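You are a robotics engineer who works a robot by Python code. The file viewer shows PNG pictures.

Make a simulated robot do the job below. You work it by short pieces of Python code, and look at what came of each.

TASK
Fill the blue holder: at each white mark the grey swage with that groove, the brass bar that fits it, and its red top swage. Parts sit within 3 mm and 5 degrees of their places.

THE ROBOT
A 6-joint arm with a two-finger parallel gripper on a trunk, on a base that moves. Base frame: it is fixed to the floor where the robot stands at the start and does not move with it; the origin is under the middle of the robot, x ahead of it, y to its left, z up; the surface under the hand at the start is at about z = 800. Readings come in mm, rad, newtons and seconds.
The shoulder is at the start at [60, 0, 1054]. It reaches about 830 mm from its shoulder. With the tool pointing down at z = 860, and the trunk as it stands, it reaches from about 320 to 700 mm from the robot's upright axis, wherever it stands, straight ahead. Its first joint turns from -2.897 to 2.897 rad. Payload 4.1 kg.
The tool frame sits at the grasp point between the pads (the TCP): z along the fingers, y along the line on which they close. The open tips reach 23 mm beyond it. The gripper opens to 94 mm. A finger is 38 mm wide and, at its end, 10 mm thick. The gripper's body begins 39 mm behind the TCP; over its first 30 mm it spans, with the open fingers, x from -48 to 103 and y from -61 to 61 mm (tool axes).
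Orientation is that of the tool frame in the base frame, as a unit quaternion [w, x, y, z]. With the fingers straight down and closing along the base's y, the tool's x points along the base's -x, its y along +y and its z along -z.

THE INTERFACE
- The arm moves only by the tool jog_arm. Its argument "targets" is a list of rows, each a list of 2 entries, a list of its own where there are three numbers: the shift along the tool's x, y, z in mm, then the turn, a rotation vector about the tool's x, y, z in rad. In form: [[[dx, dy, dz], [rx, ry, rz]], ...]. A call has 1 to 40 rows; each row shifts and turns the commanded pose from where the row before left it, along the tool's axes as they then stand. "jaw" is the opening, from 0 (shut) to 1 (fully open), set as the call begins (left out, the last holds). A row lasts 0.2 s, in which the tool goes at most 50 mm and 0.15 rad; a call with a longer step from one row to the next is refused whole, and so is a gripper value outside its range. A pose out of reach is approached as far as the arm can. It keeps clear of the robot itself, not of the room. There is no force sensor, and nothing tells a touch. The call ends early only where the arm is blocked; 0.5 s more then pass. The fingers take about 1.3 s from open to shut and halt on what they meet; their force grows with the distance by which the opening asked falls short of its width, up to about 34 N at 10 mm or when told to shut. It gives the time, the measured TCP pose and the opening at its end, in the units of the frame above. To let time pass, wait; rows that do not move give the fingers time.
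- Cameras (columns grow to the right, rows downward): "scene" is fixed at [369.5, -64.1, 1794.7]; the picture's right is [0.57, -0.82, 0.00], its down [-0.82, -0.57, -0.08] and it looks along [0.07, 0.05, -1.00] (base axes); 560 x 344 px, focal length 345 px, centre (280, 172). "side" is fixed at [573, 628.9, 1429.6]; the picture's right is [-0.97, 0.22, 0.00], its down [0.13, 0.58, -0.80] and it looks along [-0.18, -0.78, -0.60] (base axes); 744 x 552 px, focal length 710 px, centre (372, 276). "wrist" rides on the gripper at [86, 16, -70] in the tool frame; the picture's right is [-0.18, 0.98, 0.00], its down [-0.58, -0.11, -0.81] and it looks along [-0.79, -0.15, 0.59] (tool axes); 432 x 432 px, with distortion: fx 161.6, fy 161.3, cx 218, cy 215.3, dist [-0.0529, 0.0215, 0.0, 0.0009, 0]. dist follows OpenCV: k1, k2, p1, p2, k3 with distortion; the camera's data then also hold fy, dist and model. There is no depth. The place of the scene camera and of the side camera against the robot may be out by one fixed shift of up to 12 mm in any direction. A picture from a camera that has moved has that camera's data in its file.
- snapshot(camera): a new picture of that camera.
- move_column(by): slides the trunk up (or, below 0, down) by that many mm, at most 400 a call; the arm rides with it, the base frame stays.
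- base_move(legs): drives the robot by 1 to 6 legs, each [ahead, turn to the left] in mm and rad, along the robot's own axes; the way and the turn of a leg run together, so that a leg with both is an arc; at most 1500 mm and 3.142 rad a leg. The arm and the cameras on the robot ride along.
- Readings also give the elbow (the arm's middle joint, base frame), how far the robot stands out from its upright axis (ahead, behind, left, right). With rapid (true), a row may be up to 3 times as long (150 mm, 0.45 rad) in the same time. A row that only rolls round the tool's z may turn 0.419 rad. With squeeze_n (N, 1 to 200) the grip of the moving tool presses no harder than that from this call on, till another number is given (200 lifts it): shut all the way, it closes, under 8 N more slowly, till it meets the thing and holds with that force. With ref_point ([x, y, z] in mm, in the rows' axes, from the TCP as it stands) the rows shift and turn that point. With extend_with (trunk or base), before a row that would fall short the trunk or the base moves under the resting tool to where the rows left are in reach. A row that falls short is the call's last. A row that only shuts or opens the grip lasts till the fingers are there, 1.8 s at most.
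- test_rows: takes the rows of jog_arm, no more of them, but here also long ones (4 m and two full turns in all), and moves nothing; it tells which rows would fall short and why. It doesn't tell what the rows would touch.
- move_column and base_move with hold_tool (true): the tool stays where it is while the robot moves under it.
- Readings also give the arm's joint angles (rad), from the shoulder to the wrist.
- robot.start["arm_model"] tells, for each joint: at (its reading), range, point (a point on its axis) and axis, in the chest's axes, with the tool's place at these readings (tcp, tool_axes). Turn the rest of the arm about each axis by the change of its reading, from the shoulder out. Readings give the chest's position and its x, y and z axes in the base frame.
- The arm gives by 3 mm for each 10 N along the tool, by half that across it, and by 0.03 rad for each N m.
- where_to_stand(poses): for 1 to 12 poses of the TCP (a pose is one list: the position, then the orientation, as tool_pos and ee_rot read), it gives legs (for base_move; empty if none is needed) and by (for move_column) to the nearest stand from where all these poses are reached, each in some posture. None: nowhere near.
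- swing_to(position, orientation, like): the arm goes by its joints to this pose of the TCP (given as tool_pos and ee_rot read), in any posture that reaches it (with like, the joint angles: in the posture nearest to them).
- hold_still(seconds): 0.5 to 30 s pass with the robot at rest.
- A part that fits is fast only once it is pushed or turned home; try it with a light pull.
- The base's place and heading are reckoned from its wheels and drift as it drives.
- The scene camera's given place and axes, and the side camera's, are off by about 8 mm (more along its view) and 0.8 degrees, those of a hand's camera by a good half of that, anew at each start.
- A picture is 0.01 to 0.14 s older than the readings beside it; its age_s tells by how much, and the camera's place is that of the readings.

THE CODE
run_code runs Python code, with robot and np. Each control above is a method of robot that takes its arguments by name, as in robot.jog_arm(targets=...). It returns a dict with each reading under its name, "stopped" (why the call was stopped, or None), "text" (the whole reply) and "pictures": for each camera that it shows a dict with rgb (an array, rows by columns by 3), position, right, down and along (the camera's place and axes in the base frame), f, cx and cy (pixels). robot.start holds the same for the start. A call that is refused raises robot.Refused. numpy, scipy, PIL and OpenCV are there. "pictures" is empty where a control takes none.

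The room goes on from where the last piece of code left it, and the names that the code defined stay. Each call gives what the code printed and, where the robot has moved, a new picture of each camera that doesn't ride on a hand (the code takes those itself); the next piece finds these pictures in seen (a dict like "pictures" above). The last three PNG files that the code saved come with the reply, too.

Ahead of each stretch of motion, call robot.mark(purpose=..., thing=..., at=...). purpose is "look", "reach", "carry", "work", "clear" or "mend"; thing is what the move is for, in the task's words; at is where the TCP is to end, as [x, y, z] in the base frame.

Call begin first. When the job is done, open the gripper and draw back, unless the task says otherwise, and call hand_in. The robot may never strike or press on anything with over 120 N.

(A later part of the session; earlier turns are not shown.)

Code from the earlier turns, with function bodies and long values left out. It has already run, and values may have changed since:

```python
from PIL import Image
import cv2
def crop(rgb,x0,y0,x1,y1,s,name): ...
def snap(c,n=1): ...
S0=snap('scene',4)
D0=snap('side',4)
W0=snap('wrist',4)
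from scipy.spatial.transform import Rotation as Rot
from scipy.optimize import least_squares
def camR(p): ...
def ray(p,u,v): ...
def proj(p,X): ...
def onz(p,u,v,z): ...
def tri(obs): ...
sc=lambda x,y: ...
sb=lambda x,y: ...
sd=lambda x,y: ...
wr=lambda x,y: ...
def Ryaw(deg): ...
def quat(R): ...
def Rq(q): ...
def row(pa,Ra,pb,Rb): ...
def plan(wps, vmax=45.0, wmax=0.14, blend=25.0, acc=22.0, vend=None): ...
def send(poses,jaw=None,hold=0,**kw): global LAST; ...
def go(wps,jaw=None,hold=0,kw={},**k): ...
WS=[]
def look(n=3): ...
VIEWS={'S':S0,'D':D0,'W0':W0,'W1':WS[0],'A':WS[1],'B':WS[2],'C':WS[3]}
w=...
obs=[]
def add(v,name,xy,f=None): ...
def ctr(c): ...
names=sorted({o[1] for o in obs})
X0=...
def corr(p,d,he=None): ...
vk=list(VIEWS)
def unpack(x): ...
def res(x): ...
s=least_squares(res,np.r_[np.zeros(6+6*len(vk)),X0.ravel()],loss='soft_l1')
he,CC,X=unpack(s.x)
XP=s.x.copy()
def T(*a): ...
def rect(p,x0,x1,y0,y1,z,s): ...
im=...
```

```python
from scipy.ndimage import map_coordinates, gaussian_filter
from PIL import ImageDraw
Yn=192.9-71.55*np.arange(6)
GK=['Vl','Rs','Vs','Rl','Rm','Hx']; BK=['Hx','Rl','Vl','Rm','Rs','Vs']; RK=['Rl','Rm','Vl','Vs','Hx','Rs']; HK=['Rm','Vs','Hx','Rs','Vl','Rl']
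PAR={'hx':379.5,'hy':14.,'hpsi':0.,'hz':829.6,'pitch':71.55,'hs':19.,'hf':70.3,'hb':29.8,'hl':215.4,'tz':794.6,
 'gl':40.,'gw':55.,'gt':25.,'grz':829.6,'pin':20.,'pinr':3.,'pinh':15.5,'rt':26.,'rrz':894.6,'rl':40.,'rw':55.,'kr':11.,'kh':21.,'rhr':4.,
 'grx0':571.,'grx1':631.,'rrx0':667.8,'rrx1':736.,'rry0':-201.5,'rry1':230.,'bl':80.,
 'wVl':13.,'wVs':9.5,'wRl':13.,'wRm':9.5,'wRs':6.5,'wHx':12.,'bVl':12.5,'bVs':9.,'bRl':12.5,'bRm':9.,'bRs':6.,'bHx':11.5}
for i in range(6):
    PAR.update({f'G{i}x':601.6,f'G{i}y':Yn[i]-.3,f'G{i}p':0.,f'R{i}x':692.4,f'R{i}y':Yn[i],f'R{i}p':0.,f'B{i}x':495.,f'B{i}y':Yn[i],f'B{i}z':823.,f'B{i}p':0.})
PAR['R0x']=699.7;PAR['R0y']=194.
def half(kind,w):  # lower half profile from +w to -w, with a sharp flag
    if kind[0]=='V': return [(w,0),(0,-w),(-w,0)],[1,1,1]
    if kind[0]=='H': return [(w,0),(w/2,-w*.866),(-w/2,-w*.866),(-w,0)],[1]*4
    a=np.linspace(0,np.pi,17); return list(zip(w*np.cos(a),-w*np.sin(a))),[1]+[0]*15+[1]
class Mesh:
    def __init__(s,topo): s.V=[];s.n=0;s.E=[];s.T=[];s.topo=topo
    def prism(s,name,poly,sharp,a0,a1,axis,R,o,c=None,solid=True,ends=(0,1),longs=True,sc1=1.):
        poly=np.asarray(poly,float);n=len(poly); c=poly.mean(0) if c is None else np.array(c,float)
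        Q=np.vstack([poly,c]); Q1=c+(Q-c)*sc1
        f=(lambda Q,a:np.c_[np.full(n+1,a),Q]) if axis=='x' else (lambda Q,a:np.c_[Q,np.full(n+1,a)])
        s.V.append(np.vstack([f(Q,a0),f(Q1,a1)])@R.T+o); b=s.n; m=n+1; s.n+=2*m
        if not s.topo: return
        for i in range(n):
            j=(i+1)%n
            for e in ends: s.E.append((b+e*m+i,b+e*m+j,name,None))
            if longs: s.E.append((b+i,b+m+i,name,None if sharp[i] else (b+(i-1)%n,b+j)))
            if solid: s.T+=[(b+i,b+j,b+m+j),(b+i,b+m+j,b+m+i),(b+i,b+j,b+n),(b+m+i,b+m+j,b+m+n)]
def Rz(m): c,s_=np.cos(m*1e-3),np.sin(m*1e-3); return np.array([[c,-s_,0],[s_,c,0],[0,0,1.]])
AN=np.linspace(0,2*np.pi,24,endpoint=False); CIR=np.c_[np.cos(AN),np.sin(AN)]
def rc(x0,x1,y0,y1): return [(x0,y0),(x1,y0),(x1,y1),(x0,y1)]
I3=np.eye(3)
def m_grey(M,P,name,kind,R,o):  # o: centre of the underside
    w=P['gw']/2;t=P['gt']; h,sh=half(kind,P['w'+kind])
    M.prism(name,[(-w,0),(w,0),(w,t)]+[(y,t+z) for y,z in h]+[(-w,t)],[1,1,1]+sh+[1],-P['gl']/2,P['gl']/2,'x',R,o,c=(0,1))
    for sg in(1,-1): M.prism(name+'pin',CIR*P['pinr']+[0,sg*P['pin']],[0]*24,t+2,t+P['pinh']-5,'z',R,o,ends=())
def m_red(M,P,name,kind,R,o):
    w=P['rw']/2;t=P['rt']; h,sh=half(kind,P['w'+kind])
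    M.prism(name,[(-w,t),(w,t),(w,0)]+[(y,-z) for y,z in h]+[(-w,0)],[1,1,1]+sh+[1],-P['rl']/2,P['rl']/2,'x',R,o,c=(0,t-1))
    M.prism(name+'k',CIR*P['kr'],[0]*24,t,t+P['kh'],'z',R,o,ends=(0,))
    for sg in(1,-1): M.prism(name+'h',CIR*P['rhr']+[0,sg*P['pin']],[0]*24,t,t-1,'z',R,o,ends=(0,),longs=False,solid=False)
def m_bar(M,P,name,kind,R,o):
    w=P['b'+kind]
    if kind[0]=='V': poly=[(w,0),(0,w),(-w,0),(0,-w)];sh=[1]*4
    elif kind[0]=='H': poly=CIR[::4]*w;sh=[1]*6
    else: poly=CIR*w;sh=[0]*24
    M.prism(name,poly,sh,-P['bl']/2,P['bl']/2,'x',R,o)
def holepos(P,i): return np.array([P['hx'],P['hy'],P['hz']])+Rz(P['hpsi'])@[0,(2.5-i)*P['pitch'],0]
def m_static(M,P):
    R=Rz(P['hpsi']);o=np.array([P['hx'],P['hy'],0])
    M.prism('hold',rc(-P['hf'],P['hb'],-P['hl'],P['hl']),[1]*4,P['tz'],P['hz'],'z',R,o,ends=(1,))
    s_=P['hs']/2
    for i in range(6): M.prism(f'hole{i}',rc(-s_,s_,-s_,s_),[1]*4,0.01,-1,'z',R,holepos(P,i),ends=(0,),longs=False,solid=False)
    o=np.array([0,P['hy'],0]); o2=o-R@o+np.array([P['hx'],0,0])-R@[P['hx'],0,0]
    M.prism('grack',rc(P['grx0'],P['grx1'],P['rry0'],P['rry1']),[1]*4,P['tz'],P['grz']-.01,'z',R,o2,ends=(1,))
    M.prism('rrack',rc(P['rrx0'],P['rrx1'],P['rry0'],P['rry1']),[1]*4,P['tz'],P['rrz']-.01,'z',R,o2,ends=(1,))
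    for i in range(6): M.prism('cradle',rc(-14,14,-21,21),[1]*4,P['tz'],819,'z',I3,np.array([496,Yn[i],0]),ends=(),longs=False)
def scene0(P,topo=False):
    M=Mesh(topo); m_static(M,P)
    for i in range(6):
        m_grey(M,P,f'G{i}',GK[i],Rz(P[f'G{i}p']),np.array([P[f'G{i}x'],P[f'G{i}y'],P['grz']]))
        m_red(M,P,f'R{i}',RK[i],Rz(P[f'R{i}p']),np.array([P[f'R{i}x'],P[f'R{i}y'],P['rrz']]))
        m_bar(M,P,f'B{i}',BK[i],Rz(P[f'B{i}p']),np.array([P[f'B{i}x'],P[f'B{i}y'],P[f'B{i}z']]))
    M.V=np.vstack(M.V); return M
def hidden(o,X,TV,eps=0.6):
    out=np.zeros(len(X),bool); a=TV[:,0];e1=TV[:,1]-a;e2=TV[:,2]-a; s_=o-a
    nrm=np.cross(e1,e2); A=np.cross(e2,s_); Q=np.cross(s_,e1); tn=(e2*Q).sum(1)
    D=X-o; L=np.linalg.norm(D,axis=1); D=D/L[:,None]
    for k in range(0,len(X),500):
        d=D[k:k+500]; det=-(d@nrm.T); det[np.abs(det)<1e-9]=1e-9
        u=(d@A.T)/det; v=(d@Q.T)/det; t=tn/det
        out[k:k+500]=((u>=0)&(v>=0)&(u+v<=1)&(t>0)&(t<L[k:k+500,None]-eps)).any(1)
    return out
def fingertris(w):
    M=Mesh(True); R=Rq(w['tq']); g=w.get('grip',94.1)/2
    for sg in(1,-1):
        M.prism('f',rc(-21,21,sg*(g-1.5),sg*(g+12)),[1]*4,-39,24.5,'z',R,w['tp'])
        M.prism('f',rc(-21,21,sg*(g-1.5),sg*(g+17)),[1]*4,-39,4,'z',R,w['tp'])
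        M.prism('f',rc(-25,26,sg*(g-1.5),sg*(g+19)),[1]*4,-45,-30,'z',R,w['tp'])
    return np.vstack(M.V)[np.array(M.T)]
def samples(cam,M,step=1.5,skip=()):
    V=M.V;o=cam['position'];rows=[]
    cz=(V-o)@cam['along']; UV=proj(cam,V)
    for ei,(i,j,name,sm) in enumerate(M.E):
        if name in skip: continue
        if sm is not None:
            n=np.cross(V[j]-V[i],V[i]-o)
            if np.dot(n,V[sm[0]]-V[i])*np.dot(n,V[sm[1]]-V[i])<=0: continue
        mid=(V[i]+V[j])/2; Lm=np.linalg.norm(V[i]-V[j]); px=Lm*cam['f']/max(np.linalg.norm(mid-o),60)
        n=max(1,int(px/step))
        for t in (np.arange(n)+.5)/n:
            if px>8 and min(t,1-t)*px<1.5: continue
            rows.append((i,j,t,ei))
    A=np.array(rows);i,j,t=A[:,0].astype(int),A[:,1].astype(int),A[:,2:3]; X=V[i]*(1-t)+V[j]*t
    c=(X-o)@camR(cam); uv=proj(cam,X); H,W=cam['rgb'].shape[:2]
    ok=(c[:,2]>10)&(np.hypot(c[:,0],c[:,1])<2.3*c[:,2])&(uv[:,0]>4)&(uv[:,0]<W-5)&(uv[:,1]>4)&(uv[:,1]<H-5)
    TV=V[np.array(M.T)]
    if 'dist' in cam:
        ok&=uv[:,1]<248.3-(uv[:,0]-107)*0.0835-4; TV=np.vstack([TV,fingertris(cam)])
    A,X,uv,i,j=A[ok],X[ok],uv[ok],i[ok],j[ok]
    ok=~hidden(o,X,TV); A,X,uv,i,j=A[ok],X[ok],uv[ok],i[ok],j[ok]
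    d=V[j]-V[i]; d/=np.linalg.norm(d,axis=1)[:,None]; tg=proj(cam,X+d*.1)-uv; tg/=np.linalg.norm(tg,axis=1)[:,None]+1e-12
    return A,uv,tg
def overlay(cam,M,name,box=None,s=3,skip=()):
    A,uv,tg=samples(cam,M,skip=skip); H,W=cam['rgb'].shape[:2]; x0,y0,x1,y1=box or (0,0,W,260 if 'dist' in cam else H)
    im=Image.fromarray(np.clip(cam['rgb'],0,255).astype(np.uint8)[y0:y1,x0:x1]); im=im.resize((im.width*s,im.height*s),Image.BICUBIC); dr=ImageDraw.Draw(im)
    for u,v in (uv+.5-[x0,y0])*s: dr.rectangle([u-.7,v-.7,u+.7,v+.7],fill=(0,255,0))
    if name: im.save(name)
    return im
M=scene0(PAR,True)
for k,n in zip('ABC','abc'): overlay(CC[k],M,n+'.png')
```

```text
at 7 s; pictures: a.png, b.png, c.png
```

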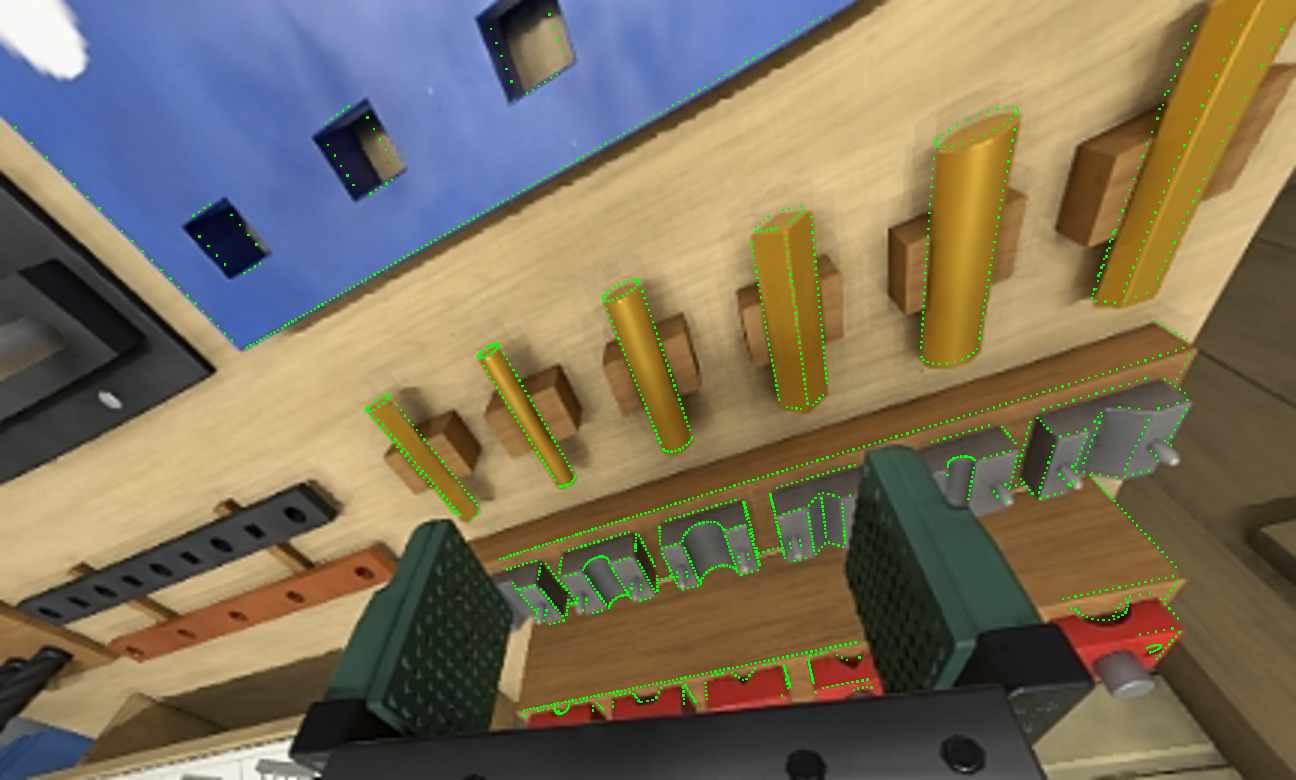

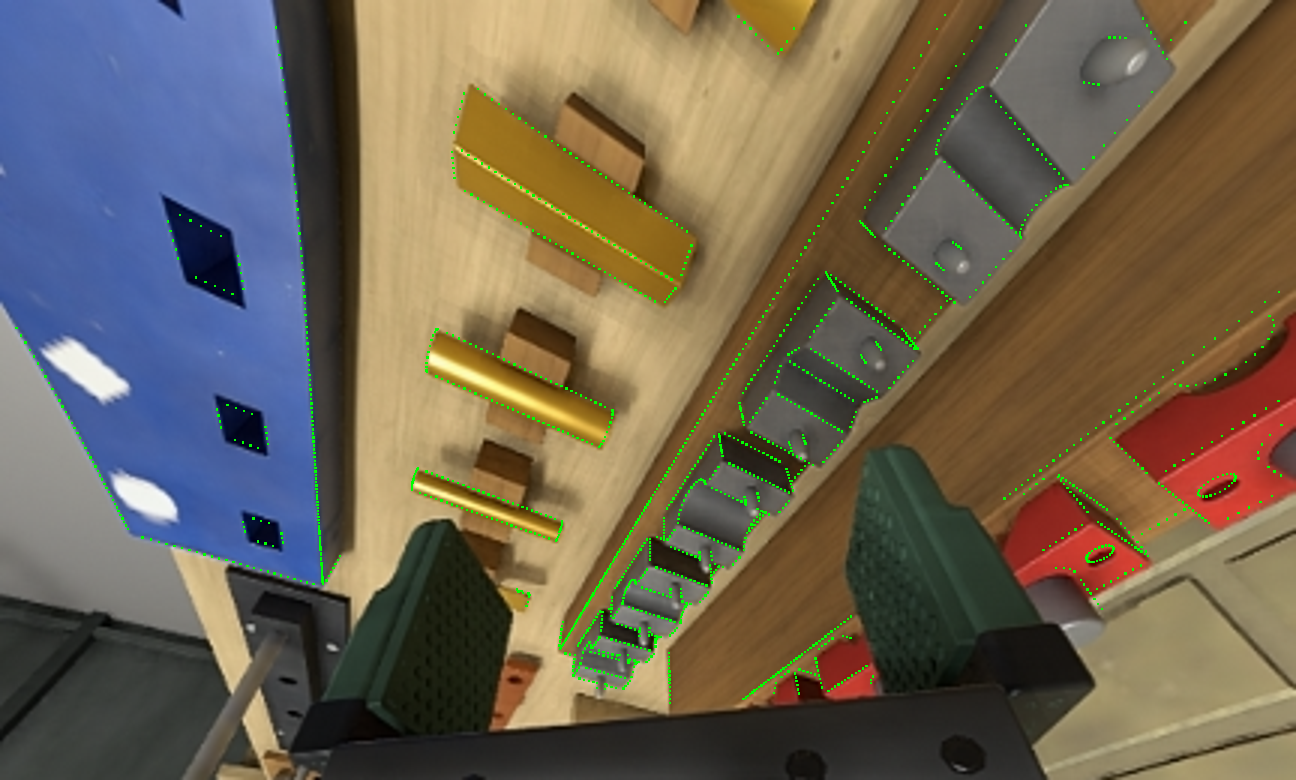

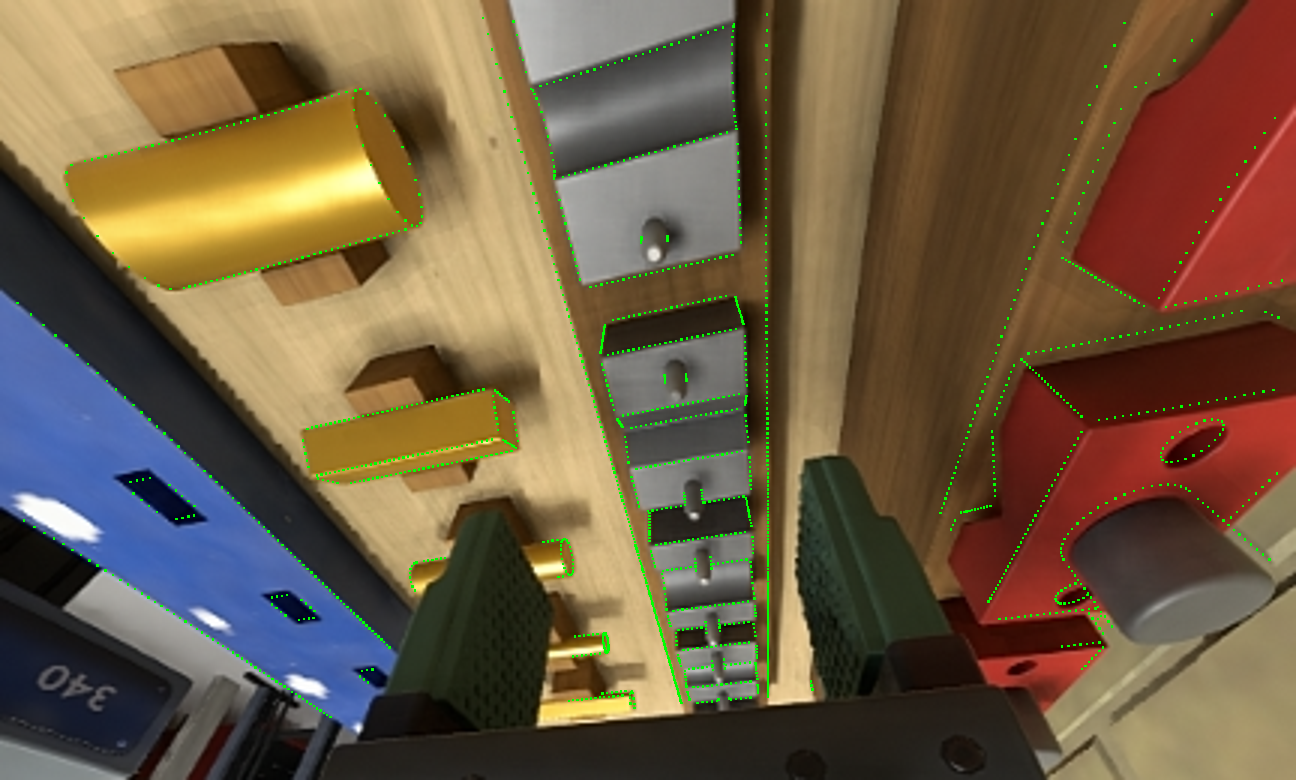

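```python
PAR['hsy']=25.;PAR['rrz']=897.;PAR['rt']=24.;PAR['rrx0']=669.;PAR['kr']=10.;PAR['rhr']=3.6;PAR['kh']=20.;PAR['grz']=831.;PAR['gt']=24.
def m_static(M,P):
    R=Rz(P['hpsi']);o=np.array([P['hx'],P['hy'],0])
    M.prism('hold',rc(-P['hf'],P['hb'],-P['hl'],P['hl']),[1]*4,P['tz'],P['hz'],'z',R,o,ends=(1,))
    s_=P['hs']/2;t_=P['hsy']/2
    for i in range(6): M.prism(f'hole{i}',rc(-s_,s_,-t_,t_),[1]*4,0.01,-1,'z',R,holepos(P,i),ends=(0,),longs=False,solid=False)
    o2=o-R@o
    M.prism('grack',rc(P['grx0'],P['grx1'],P['rry0'],P['rry1']),[1]*4,P['tz'],P['grz']-.01,'z',R,o2,ends=(1,))
    M.prism('rrack',rc(P['rrx0'],P['rrx1'],P['rry0'],P['rry1']),[1]*4,P['tz'],P['rrz']-.01,'z',R,o2,ends=(1,))
    for i in range(6): M.prism('cradle',rc(-14,14,-21,21),[1]*4,P['tz'],819,'z',I3,np.array([496,Yn[i],0]),ends=(),longs=False)
def measure(cam,M,rad=2.5,skip=(),thr=7,step=1.5):
    A,uv,tg=samples(cam,M,step=step,skip=skip); nr=np.c_[-tg[:,1],tg[:,0]]
    if 'sm' not in cam: cam['sm']=[gaussian_filter(cam['rgb'][...,c].astype(float),0.5) for c in range(3)]
    ss=np.arange(-rad-.75,rad+.76,.25)
    pr=0
    for a in(-.6,0,.6):
        Pp=uv[:,None]+ss[None,:,None]*nr[:,None]+a*tg[:,None]
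        pr=pr+np.stack([map_coordinates(ch,[Pp[...,1],Pp[...,0]],order=3,mode='nearest',prefilter=True) for ch in cam['sm']],-1)/3
    g=np.linalg.norm(pr[:,4:]-pr[:,:-4],axis=2); s2=ss[2:-2]
    pk=(g[:,1:-1]>=g[:,:-2])&(g[:,1:-1]>g[:,2:]); sc_=np.where(pk,g[:,1:-1]*np.exp(-(s2[1:-1]/rad)**2*1.0),0)
    k=sc_.argmax(1)+1; n=np.arange(len(k)); g0,g1,g2=g[n,k-1],g[n,k],g[n,k+1]
    off=s2[k]+.25*.5*(g0-g2)/np.minimum(g0-2*g1+g2,-1e-9); ok=(sc_.max(1)>0)&(g1>thr)
    wt=np.minimum(1,g1/35)
    return dict(i=A[ok,0].astype(int),j=A[ok,1].astype(int),t=A[ok,2:3],e=A[ok,3].astype(int),q=(uv+off[:,None]*nr)[ok],n=nr[ok],w=wt[ok])
def eres(cam,V,m): return ((proj(cam,V[m['i']]*(1-m['t'])+V[m['j']]*m['t'])-m['q'])*m['n']).sum(1)
HE=XP[:6].copy(); DV={k:XP[6+6*i:12+6*i].copy() for i,k in enumerate(vk)}
def camof(k,he=None,d=None):
    v=VIEWS[k]
    if 'sm' not in v: v['sm']=[gaussian_filter(v['rgb'][...,c].astype(float),0.5) for c in range(3)]
    return corr(v,DV[k] if d is None else d,(HE if he is None else he) if 'dist' in v else None)
def sig(k): return np.array([10,10,10,12,12,12] if 'dist' not in VIEWS[k] else [1.5,1.5,.6,2,2,2] if k=='W0' else [.6,.6,.6,1.5,1.5,1.5],float)
def gn(f,x,nit,cs):
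    for it in range(nit):
        r,ne=f(x); J=np.empty((len(r),len(x)))
        for a in range(len(x)): y=x.copy();y[a]+=1e-2;J[:,a]=(f(y)[0]-r)/1e-2
        dx=np.zeros(len(x))
        for _ in range(8):
            rr=r+J@dx; w=np.ones(len(r)); w[:ne]=1/(1+(rr[:ne]/cs)**2)
            H=J.T@(J*w[:,None]); dx=-np.linalg.solve(H,J.T@(w*r))
        x=x+dx
    return x,np.sqrt(np.diag(np.linalg.inv(H)))
def bundle(scenes,free,rads,fithe=True,fixcam=(),skip={},verbose=True,pri=None):
    # scenes: {view: scene function}
    global HE
    ks=list(scenes); kf=[k for k in ks if k not in fixcam]; fs=list({id(f):f for f in scenes.values()}.values()); P0_=np.array([PAR[n] for n in free])
    for rad in rads:
        Ms={id(f):f(PAR,True) for f in fs}; ms={k:measure(camof(k),Ms[id(scenes[k])],rad,skip=skip.get(k,())) for k in ks}
        nf=len(free); cache={}
        def f(x):
            key=x[:nf].tobytes()
            if key not in cache:
                P=dict(PAR);P.update(zip(free,x[:nf])); cache.clear(); cache[key]={id(g):g(P).V for g in fs}
            Vs=cache[key]; he=x[-6:] if fithe else HE; r=[];pr=[(x[:nf]-P0_)/np.array([30. if n.endswith('p') else 6. for n in free])] if nf else []
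            for k in ks:
                d=x[nf+6*kf.index(k):nf+6*kf.index(k)+6] if k in kf else DV[k]
                r.append(eres(camof(k,he,d),Vs[id(scenes[k])],ms[k])*ms[k]['w']/0.8)
                if k in kf: pr.append(d/sig(k))
            if fithe: pr.append(he/[3,3,3,6,6,6])
            if pri: pr.append(np.array([(x[free.index(n)]-m_)/s_ for n,(m_,s_) in pri.items()]))
            r=np.concatenate(r); return np.concatenate([r]+pr),len(r)
        x=np.concatenate([[PAR[n] for n in free]]+[DV[k] for k in kf]+([HE] if fithe else []))
        x,sd_=gn(f,x,1,0.35*rad/1.5)
        PAR.update(zip(free,x[:nf]))
        for a,k in enumerate(kf): DV[k]=x[nf+6*a:nf+6*a+6].copy()
        if fithe: HE=x[-6:].copy()
    if verbose:
        print(' '.join(f'{n}={PAR[n]:.2f}({s_:.2f})' for n,s_ in zip(free,sd_)))
        if fithe: print('HE',HE,sd_[-6:])
        for k in ks:
            e=eres(camof(k),scenes[k](PAR).V,ms[k]); print(k,DV[k],'n',len(e),'med|r|',np.median(np.abs(e)).round(2))
    return ms
import time; t0=time.time()
free=[n for n in PAR if n not in('tz',)]
ms=bundle({k:scene0 for k in vk},free,[3,2.5,2,1.5,1.5])
print(time.time()-t0)
M=scene0(PAR,True)
overlay(camof('B'),M,'a.png');overlay(camof('C'),M,'b.png');overlay(camof('D'),M,'c.png',box=(60,215,560,552),s=3)
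```

```text
hx=381.40(0.75) hy=13.04(0.77) hpsi=2.02(2.21) hz=831.10(1.65) pitch=71.15(0.16) hs=17.56(0.13) hf=69.88(0.17) hb=29.84(0.09) hl=215.30(0.45) gl=39.64(0.11) gw=53.69(0.15) gt=23.98(0.15) grz=830.21(1.65) pin=19.86(0.09) pinr=2.84(0.08) pinh=15.50(6.00) rt=23.94(0.12) rrz=896.43(1.63) rl=39.72(0.11) rw=54.02(0.16) kr=9.65(0.06) kh=20.00(6.00) rhr=3.63(0.06) grx0=571.83(0.60) grx1=631.76(0.60) rrx0=666.87(0.60) rrx1=736.47(0.65) rry0=-202.30(0.75) rry1=228.57(1.04) bl=79.73(0.20) wVl=13.22(0.13) wVs=8.91(0.10) wRl=13.22(0.14) wRm=9.77(0.14) wRs=6.75(0.04) wHx=11.80(0.26) bVl=12.55(0.08) bVs=8.39(0.16) bRl=12.52(0.05) bRm=8.98(0.09) bRs=4.91(0.10) bHx=11.40(0.09) G0x=601.59(0.85) G0y=191.31(0.88) G0p=3.11(4.14) R0x=698.71(0.86) R0y=192.97(0.92) R0p=10.15(3.97) B0x=496.55(0.90) B0y=191.09(0.89) B0z=823.93(1.65) B0p=2.21(3.96) G1x=601.76(0.73) G1y=120.23(0.75) G1p=1.33(3.17) R1x=692.08(0.75) R1y=120.60(0.79) R1p=5.77(3.75) B1x=496.43(0.78) B1y=119.89(0.78) B1z=824.68(1.65) B1p=4.91(2.84) G2x=601.89(0.63) G2y=49.04(0.65) G2p=3.17(3.67) R2x=692.19(0.65) R2y=49.28(0.69) R2p=0.71(3.38) B2x=496.59(0.68) B2y=49.21(0.68) B2z=824.04(1.65) B2p=0.80(3.70) G3x=602.02(0.56) G3y=-22.13(0.58) G3p=4.78(4.34) R3x=692.22(0.59) R3y=-21.72(0.63) R3p=1.06(5.33) B3x=496.80(0.61) B3y=-22.45(0.62) B3z=824.69(1.65) B3p=3.31(4.54) G4x=602.19(0.53) G4y=-93.42(0.53) G4p=2.85(5.04) R4x=692.35(0.56) R4y=-93.06(0.59) R4p=0.91(5.73) B4x=497.01(0.58) B4y=-92.19(0.60) B4z=824.66(1.66) B4p=6.87(5.91) G5x=602.30(0.55) G5y=-164.65(0.53) G5p=1.07(5.85) R5x=692.45(0.58) R5y=-164.22(0.57) R5p=-1.71(6.28) B5x=497.22(0.62) B5y=-165.16(0.60) B5z=824.34(1.66) B5p=1.57(7.02) hsy=25.42(0.20)
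HE [-3.16 -0.03  2.4  -6.2   2.72  0.55] [0.77 1.37 1.23 0.98 1.89 1.52]
S [  9.46 -11.16   2.36   0.35   2.75   0.24] n 2645 med|r| 0.17
D [-0.67 -8.98 -9.45  1.88  2.19  1.54] n 5375 med|r| 0.15
W0 [ 0.45  0.61  0.71  2.65 -2.44 -0.03] n 1275 med|r| 0.18
W1 [-0.18  0.51  0.51  2.35 -0.05 -0.44] n 1357 med|r| 0.2
A [ 0.13 -0.51 -0.03 -1.54  0.55 -0.92] n 1805 med|r| 0.2
B [ 0.1  -0.11 -0.84  0.16  1.28  1.51] n 1838 med|r| 0.16
C [-0.27  0.19 -0.42 -0.17  1.27 -0.  ] n 1848 med|r| 0.16
40.61107420921326
at 7 s; pictures: a.png, b.png, c.png
```

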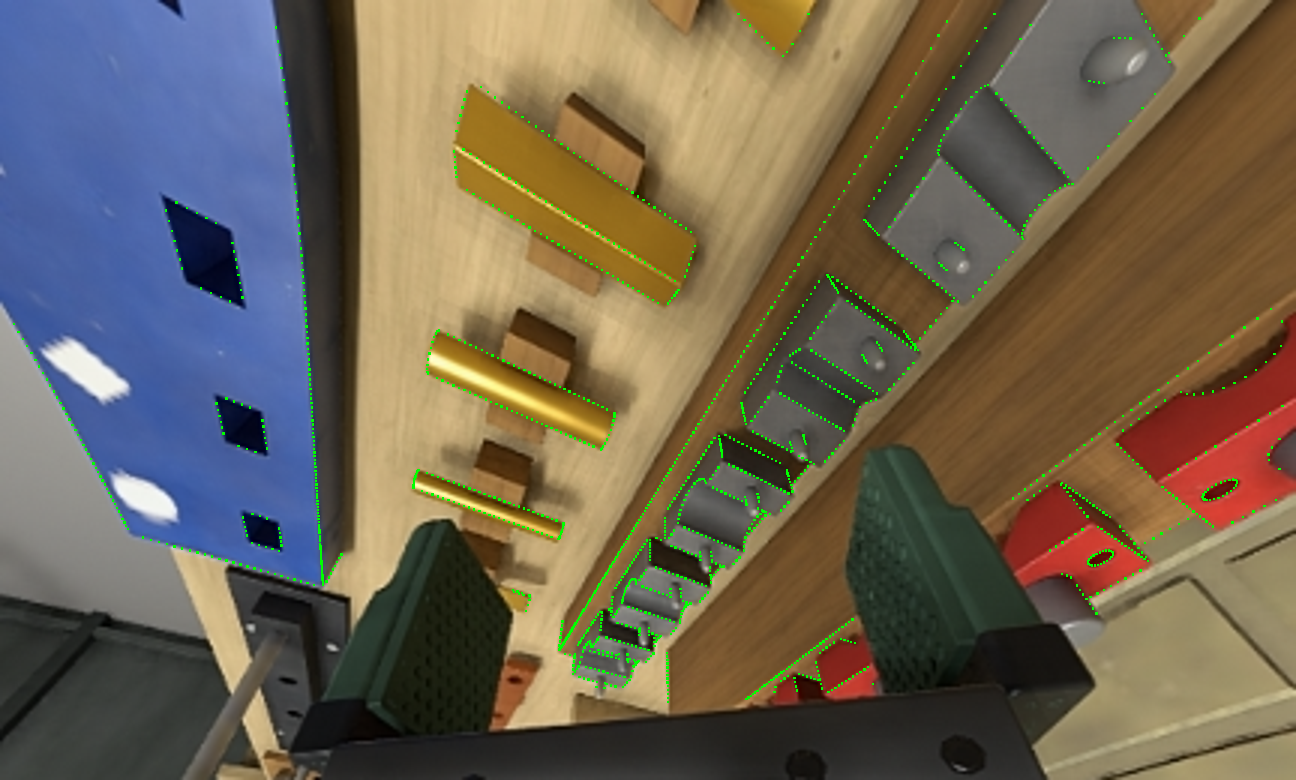

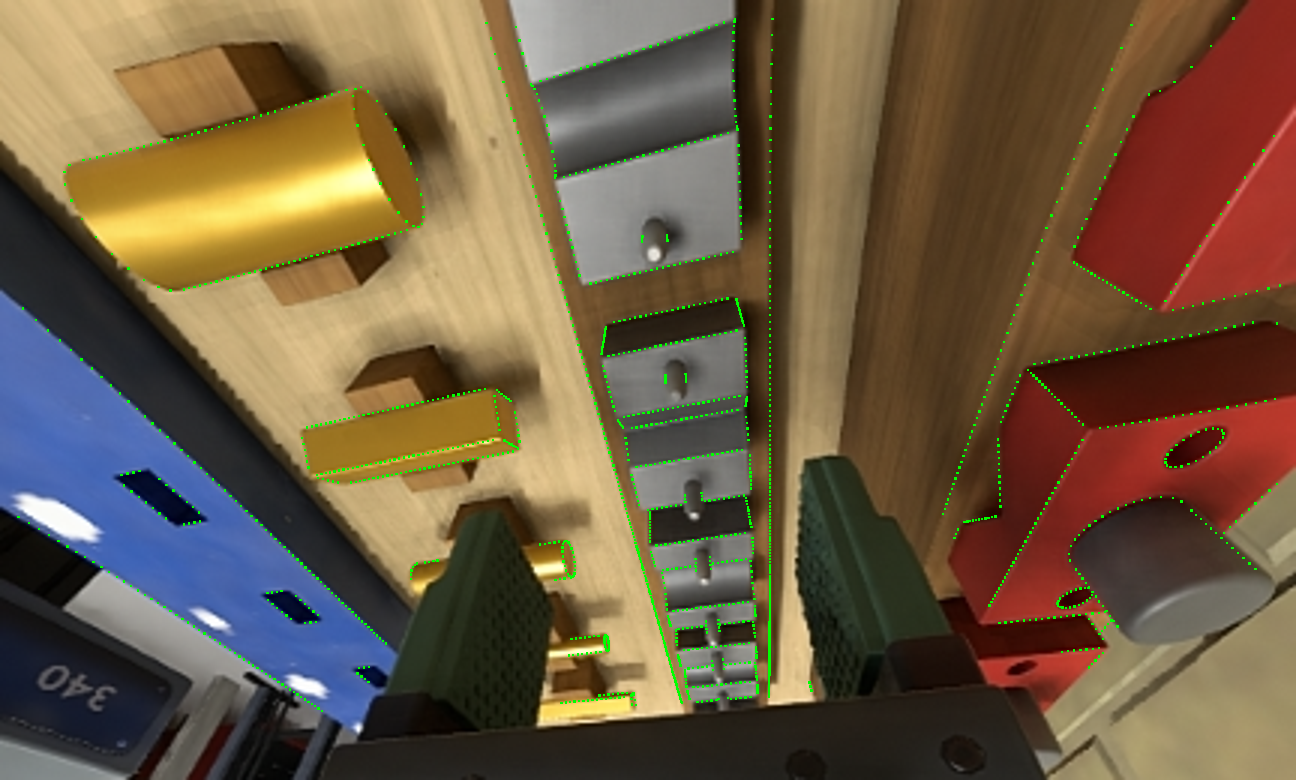

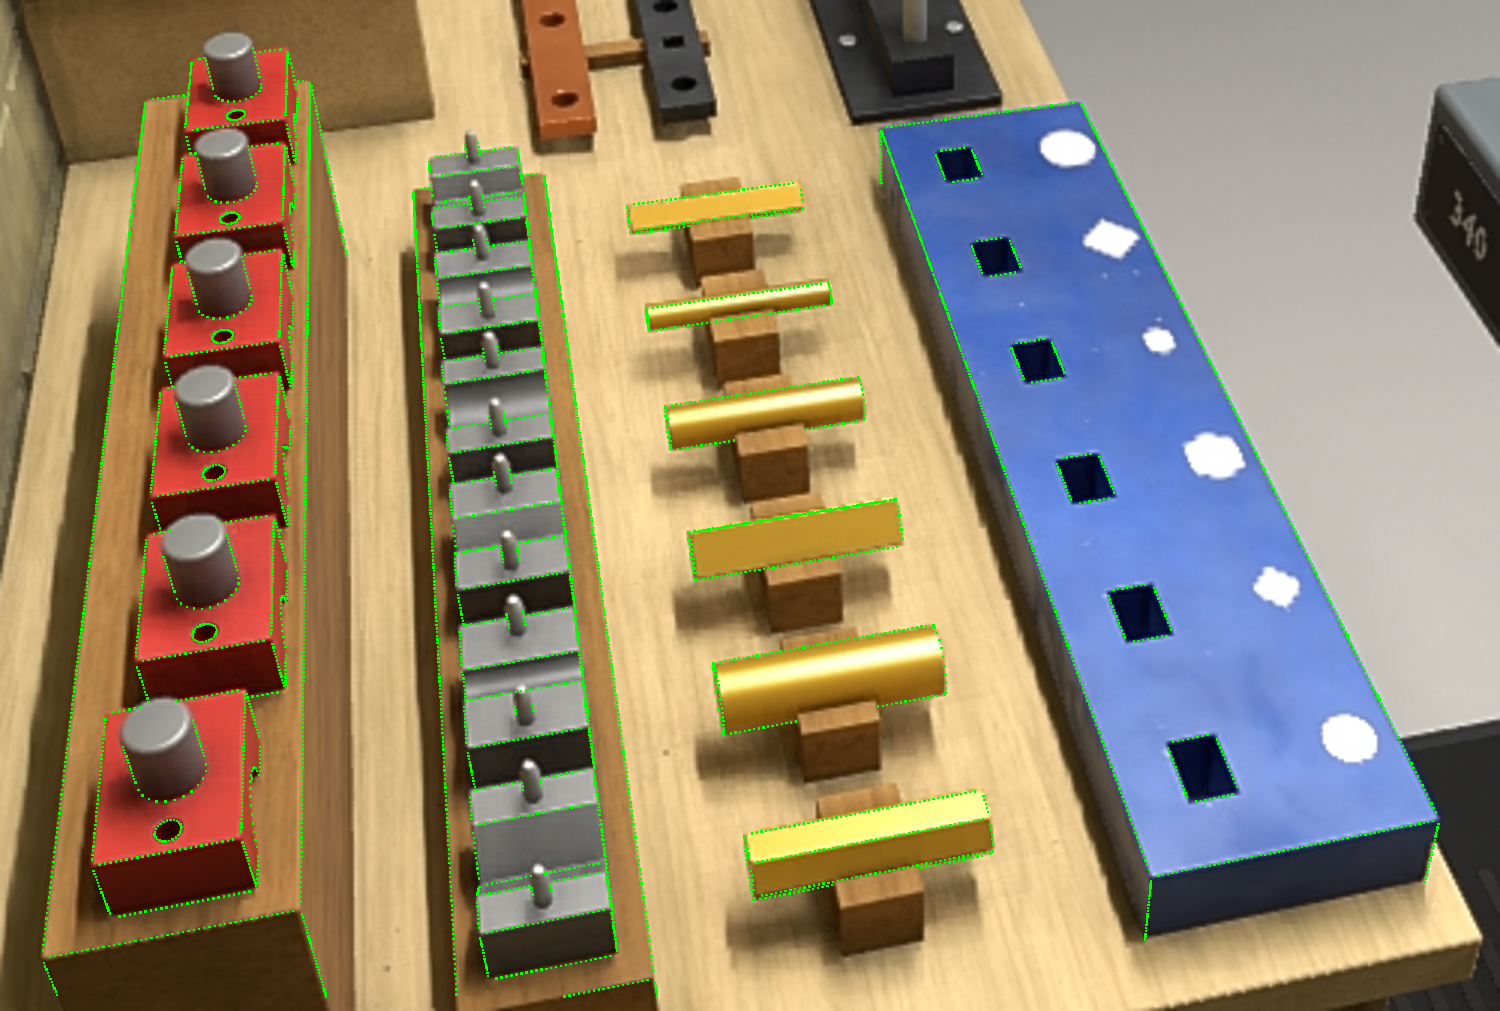

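```python
VIEWS['D_C']=snap('side',4); DV['D_C']=DV['D'].copy()
def toolpose(k):
    # tool pose implied by the fitted view
    v=VIEWS[k]; c=corr(v,DV[k]); Rc=camR(c); R=Rc@RTC.T; return c['position']-R@TC,R
TC=np.array([86.,16.,-70.]); RTC=np.mean([Rq(VIEWS[k]['tq']).T@camR(VIEWS[k]) for k in ['W0','W1','A','B','C']],0); U,_,Vt=np.linalg.svd(RTC); RTC=U@Vt
def drawfing(cam,tp,R,g,box,s,name):
    x0,y0,x1,y1=box; im=Image.fromarray(np.clip(cam['rgb'],0,255).astype(np.uint8)[y0:y1,x0:x1]); im=im.point(lambda v:min(255,int(255*(v/255)**0.7))); im=im.resize((im.width*s,im.height*s),Image.BICUBIC); dr=ImageDraw.Draw(im)
    for sg in(1,-1):
        a,b=sg*g/2,sg*(g/2+10)
        for p,q in [((19,a,-20),(19,a,23)),((19,a,23),(-19,a,23)),((-19,a,23),(-19,a,-20)),((19,a,23),(19,b,23)),((19,b,23),(19,b,5)),((19,b,23),(-19,b,23))]:
            X=np.linspace(p,q,14)@R.T+tp
            for u,v in (proj(cam,X)+.5-[x0,y0])*s: dr.rectangle([u-.7,v-.7,u+.7,v+.7],fill=(255,0,0))
    im.save(name)
tp,R=toolpose('C'); print(tp,VIEWS['C']['tp'])
drawfing(camof('C'),tp,R,67.8,(115,140,325,250),6,'a.png')
drawfing(camof('D_C'),tp,R,67.8,(165,300,295,390),9,'b.png')
tp,R=toolpose('B'); print(tp,VIEWS['B']['tp'])
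drawfing(camof('B'),tp,R,94.1,(100,140,345,250),6,'c.png')
```

```text
[595.45  47.1  928.52] [596.1  49.  929.7]
[541.75  25.54 974.91] [541.3  26.2 976. ]
at 7 s; pictures: a.png, b.png, c.png
```

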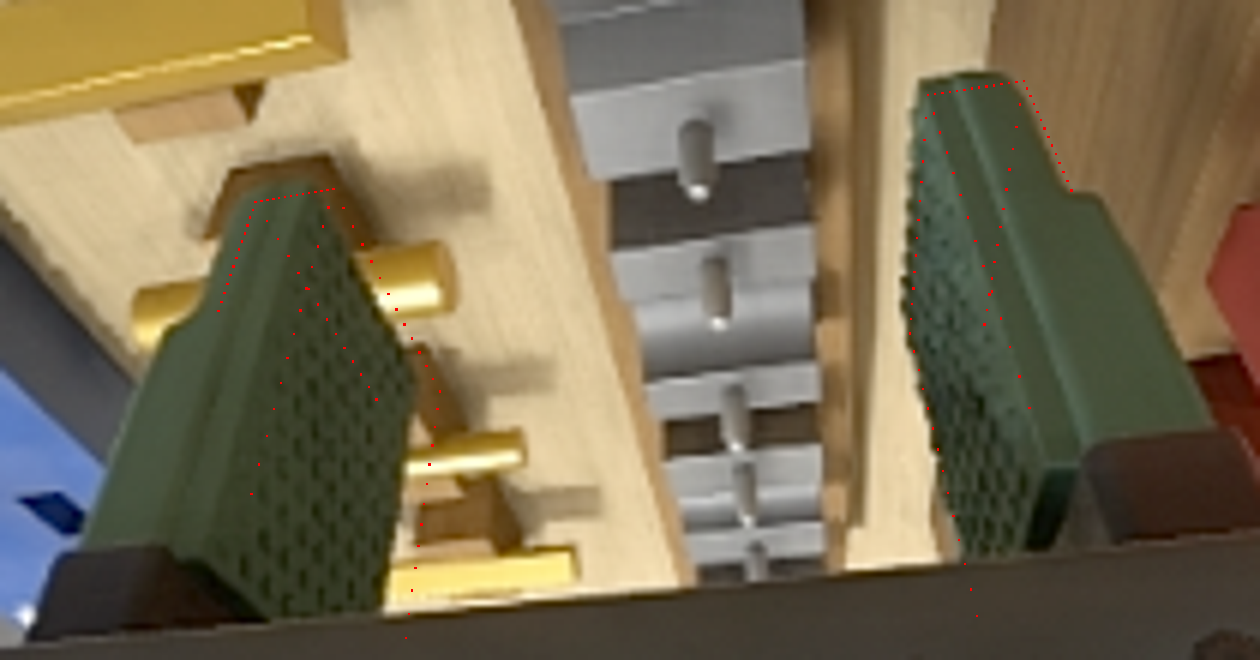

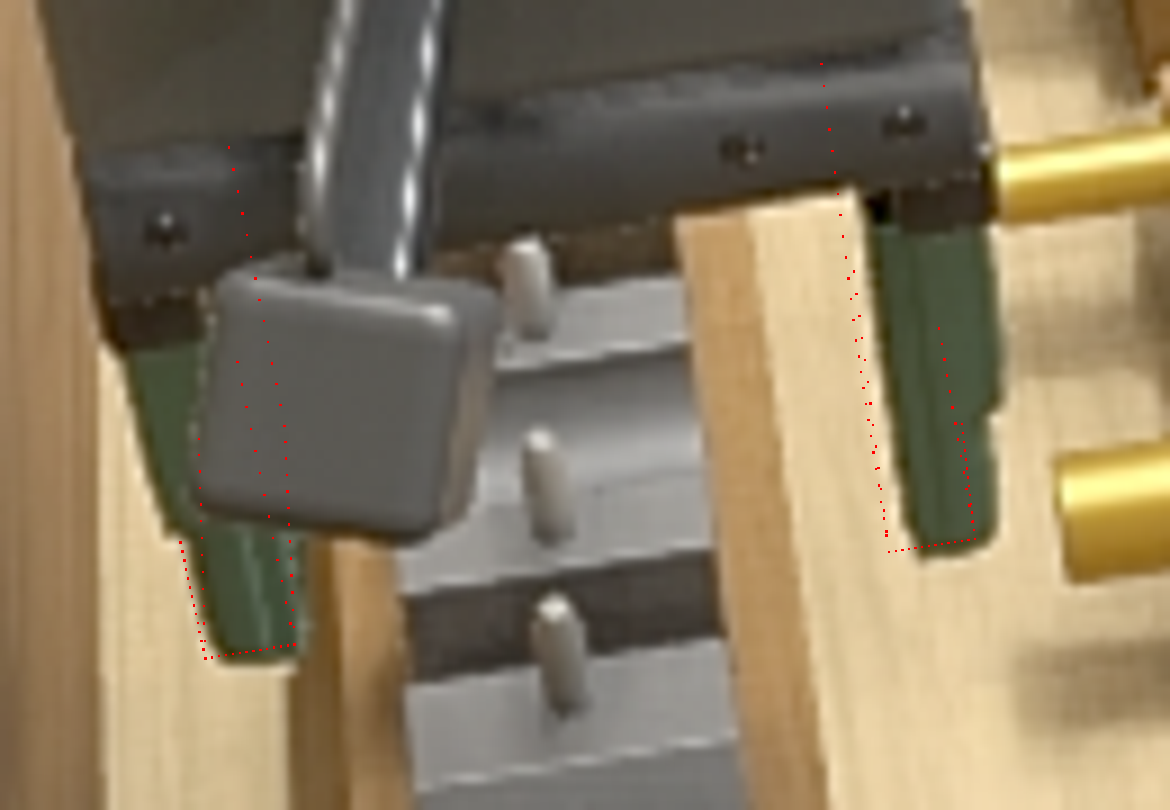

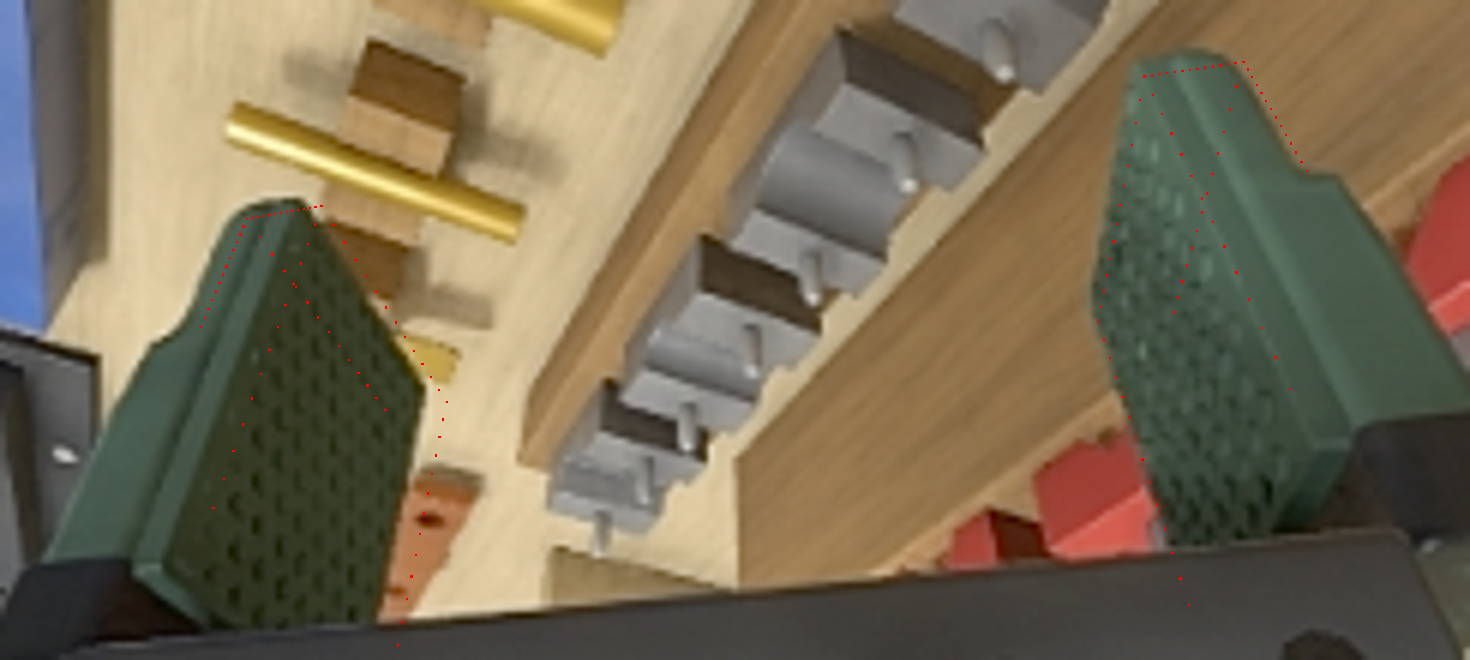

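```python
def hecam(he,rgb):
    # wrist camera in the tool frame
    c=dict(W0); c['position']=TC.copy(); c['right'],c['down'],c['along']=RTC.T; c['rgb']=rgb; c.pop('sm',None); return corr(c,np.zeros(6),he)
def edgepts(cam,a,b,n,rad=5):
    X=np.linspace(a,b,n); uv=proj(cam,X); tg=np.gradient(uv,axis=0); tg/=np.linalg.norm(tg,axis=1)[:,None]; nr=np.c_[-tg[:,1],tg[:,0]]
    ss=np.arange(-rad,rad+.01,.25); Pp=uv[:,None]+ss[None,:,None]*nr[:,None]
    pr=np.stack([map_coordinates(gaussian_filter(cam['rgb'][...,c].astype(float),.5),[Pp[...,1],Pp[...,0]],order=3) for c in range(3)],-1)
    g=np.linalg.norm(pr[:,4:]-pr[:,:-4],axis=2); k=g.argmax(1); return X,uv+ss[2:-2][k][:,None]*nr,nr,g.max(1)
FM=[]
for k in ['W0','W1','A','B','C']:
    v=VIEWS[k]; g=v.get('grip',94.1)/2; c=hecam(HE+[1.5,0,0,0,0,0],v['rgb'])
    for sg in(1,-1):
        for a,b in [((12,sg*g,23),(-14,sg*g,23)),((-19,sg*g,18),(-19,sg*g,-2 if sg>0 else -5))]:
            X,q,nr,gm=edgepts(c,a,b,14,3.5); ok=gm>25; FM.append((X[ok],q[ok],nr[ok],sg))
def fres(he,ex):
    c=hecam(he,None); return np.concatenate([((proj(c,X+[0,sg*ex[0],0])-q)*nr).sum(1) for X,q,nr,sg in FM if len(X)])
def f(x): return np.r_[fres(np.r_[x[:3],HE[3:]],x[3:])/1.0,(x[:3]-HE[:3])/1.5,x[3]/.7]
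s=least_squares(f,np.r_[HE[:3],0],loss='soft_l1',f_scale=.4); print(s.x,HE,np.median(np.abs(fres(np.r_[s.x[:3],HE[3:]],s.x[3:]))),np.sqrt(np.diag(np.linalg.inv(s.jac.T@s.jac))))
print('camera in tool frame: bundle',hecam(HE,None)['position'],'fingers',hecam(np.r_[s.x[:3],HE[3:]],None)['position'])
c=hecam(np.r_[s.x[:3],HE[3:]],VIEWS['B']['rgb']); drawfing(c,np.zeros(3),I3,94.1+2*s.x[3],(100,140,345,250),6,'c.png')
HF=s.x.copy()
# arm model check
AM=robot.start['arm_model']
def fk(q):
    R=np.eye(3);t=np.zeros(3)
    for a0,pt,ax,qq in zip(AM['at'],AM['point'],AM['axis'],q):
        ax=np.array(ax,float)
        if not ax.any(): continue
        Q=Rot.from_rotvec(ax/np.linalg.norm(ax)*(qq-a0)).as_matrix(); pt=np.array(pt); t=t+R@(pt-Q@pt); R=R@Q
    return R@AM['tcp']+t,R@np.array(AM['tool_axes']).T
for k in 'ABC':
    v=VIEWS[k]; p,R=fk(v['j']); print(k,'fk',p+[30.3,.8,1054.9],'read',v['tp'],'cam',v['position']-Rq(v['tq'])@TC,'fit',toolpose(k)[0],'cmd',v['cmd'][0],Rot.from_matrix(R@v['cmd'][1].T).as_rotvec()*1e3,Rot.from_matrix(toolpose(k)[1]@v['cmd'][1].T).as_rotvec()*1e3)
```

```text
[-1.07  2.23  2.36  0.8 ] [-3.16 -0.03  2.4  -6.2   2.72  0.55] 0.17679723591005891 [0.07 0.22 1.1  0.37]
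camera in tool frame: bundle [ 84.7   12.54 -68.56] fingers [ 83.04  14.35 -70.4 ]
A fk [ 471.04   -8.06 1010.69] read [ 471.1   -8.2 1010.1] cam [ 469.92   -7.29 1010.29] fit [ 469.98   -7.82 1010.19] cmd [ 470.  -10. 1010.] [1.77 4.5  4.36] [1.29 2.97 4.83]
B fk [541.77  26.57 976.15] read [541.3  26.2 976. ] cam [541.64  25.59 975.81] fit [541.75  25.54 974.91] cmd [540.  25. 975.] [-2.53  2.4  -2.64] [-3.02  2.23 -0.42]
C fk [596.31  49.19 930.08] read [596.1  49.  929.7] cam [595.6   47.   928.86] fit [595.45  47.1  928.52] cmd [594.  48. 930.] [3.86 1.91 1.79] [3.5  2.54 2.31]
at 7 s; pictures: c.png
```

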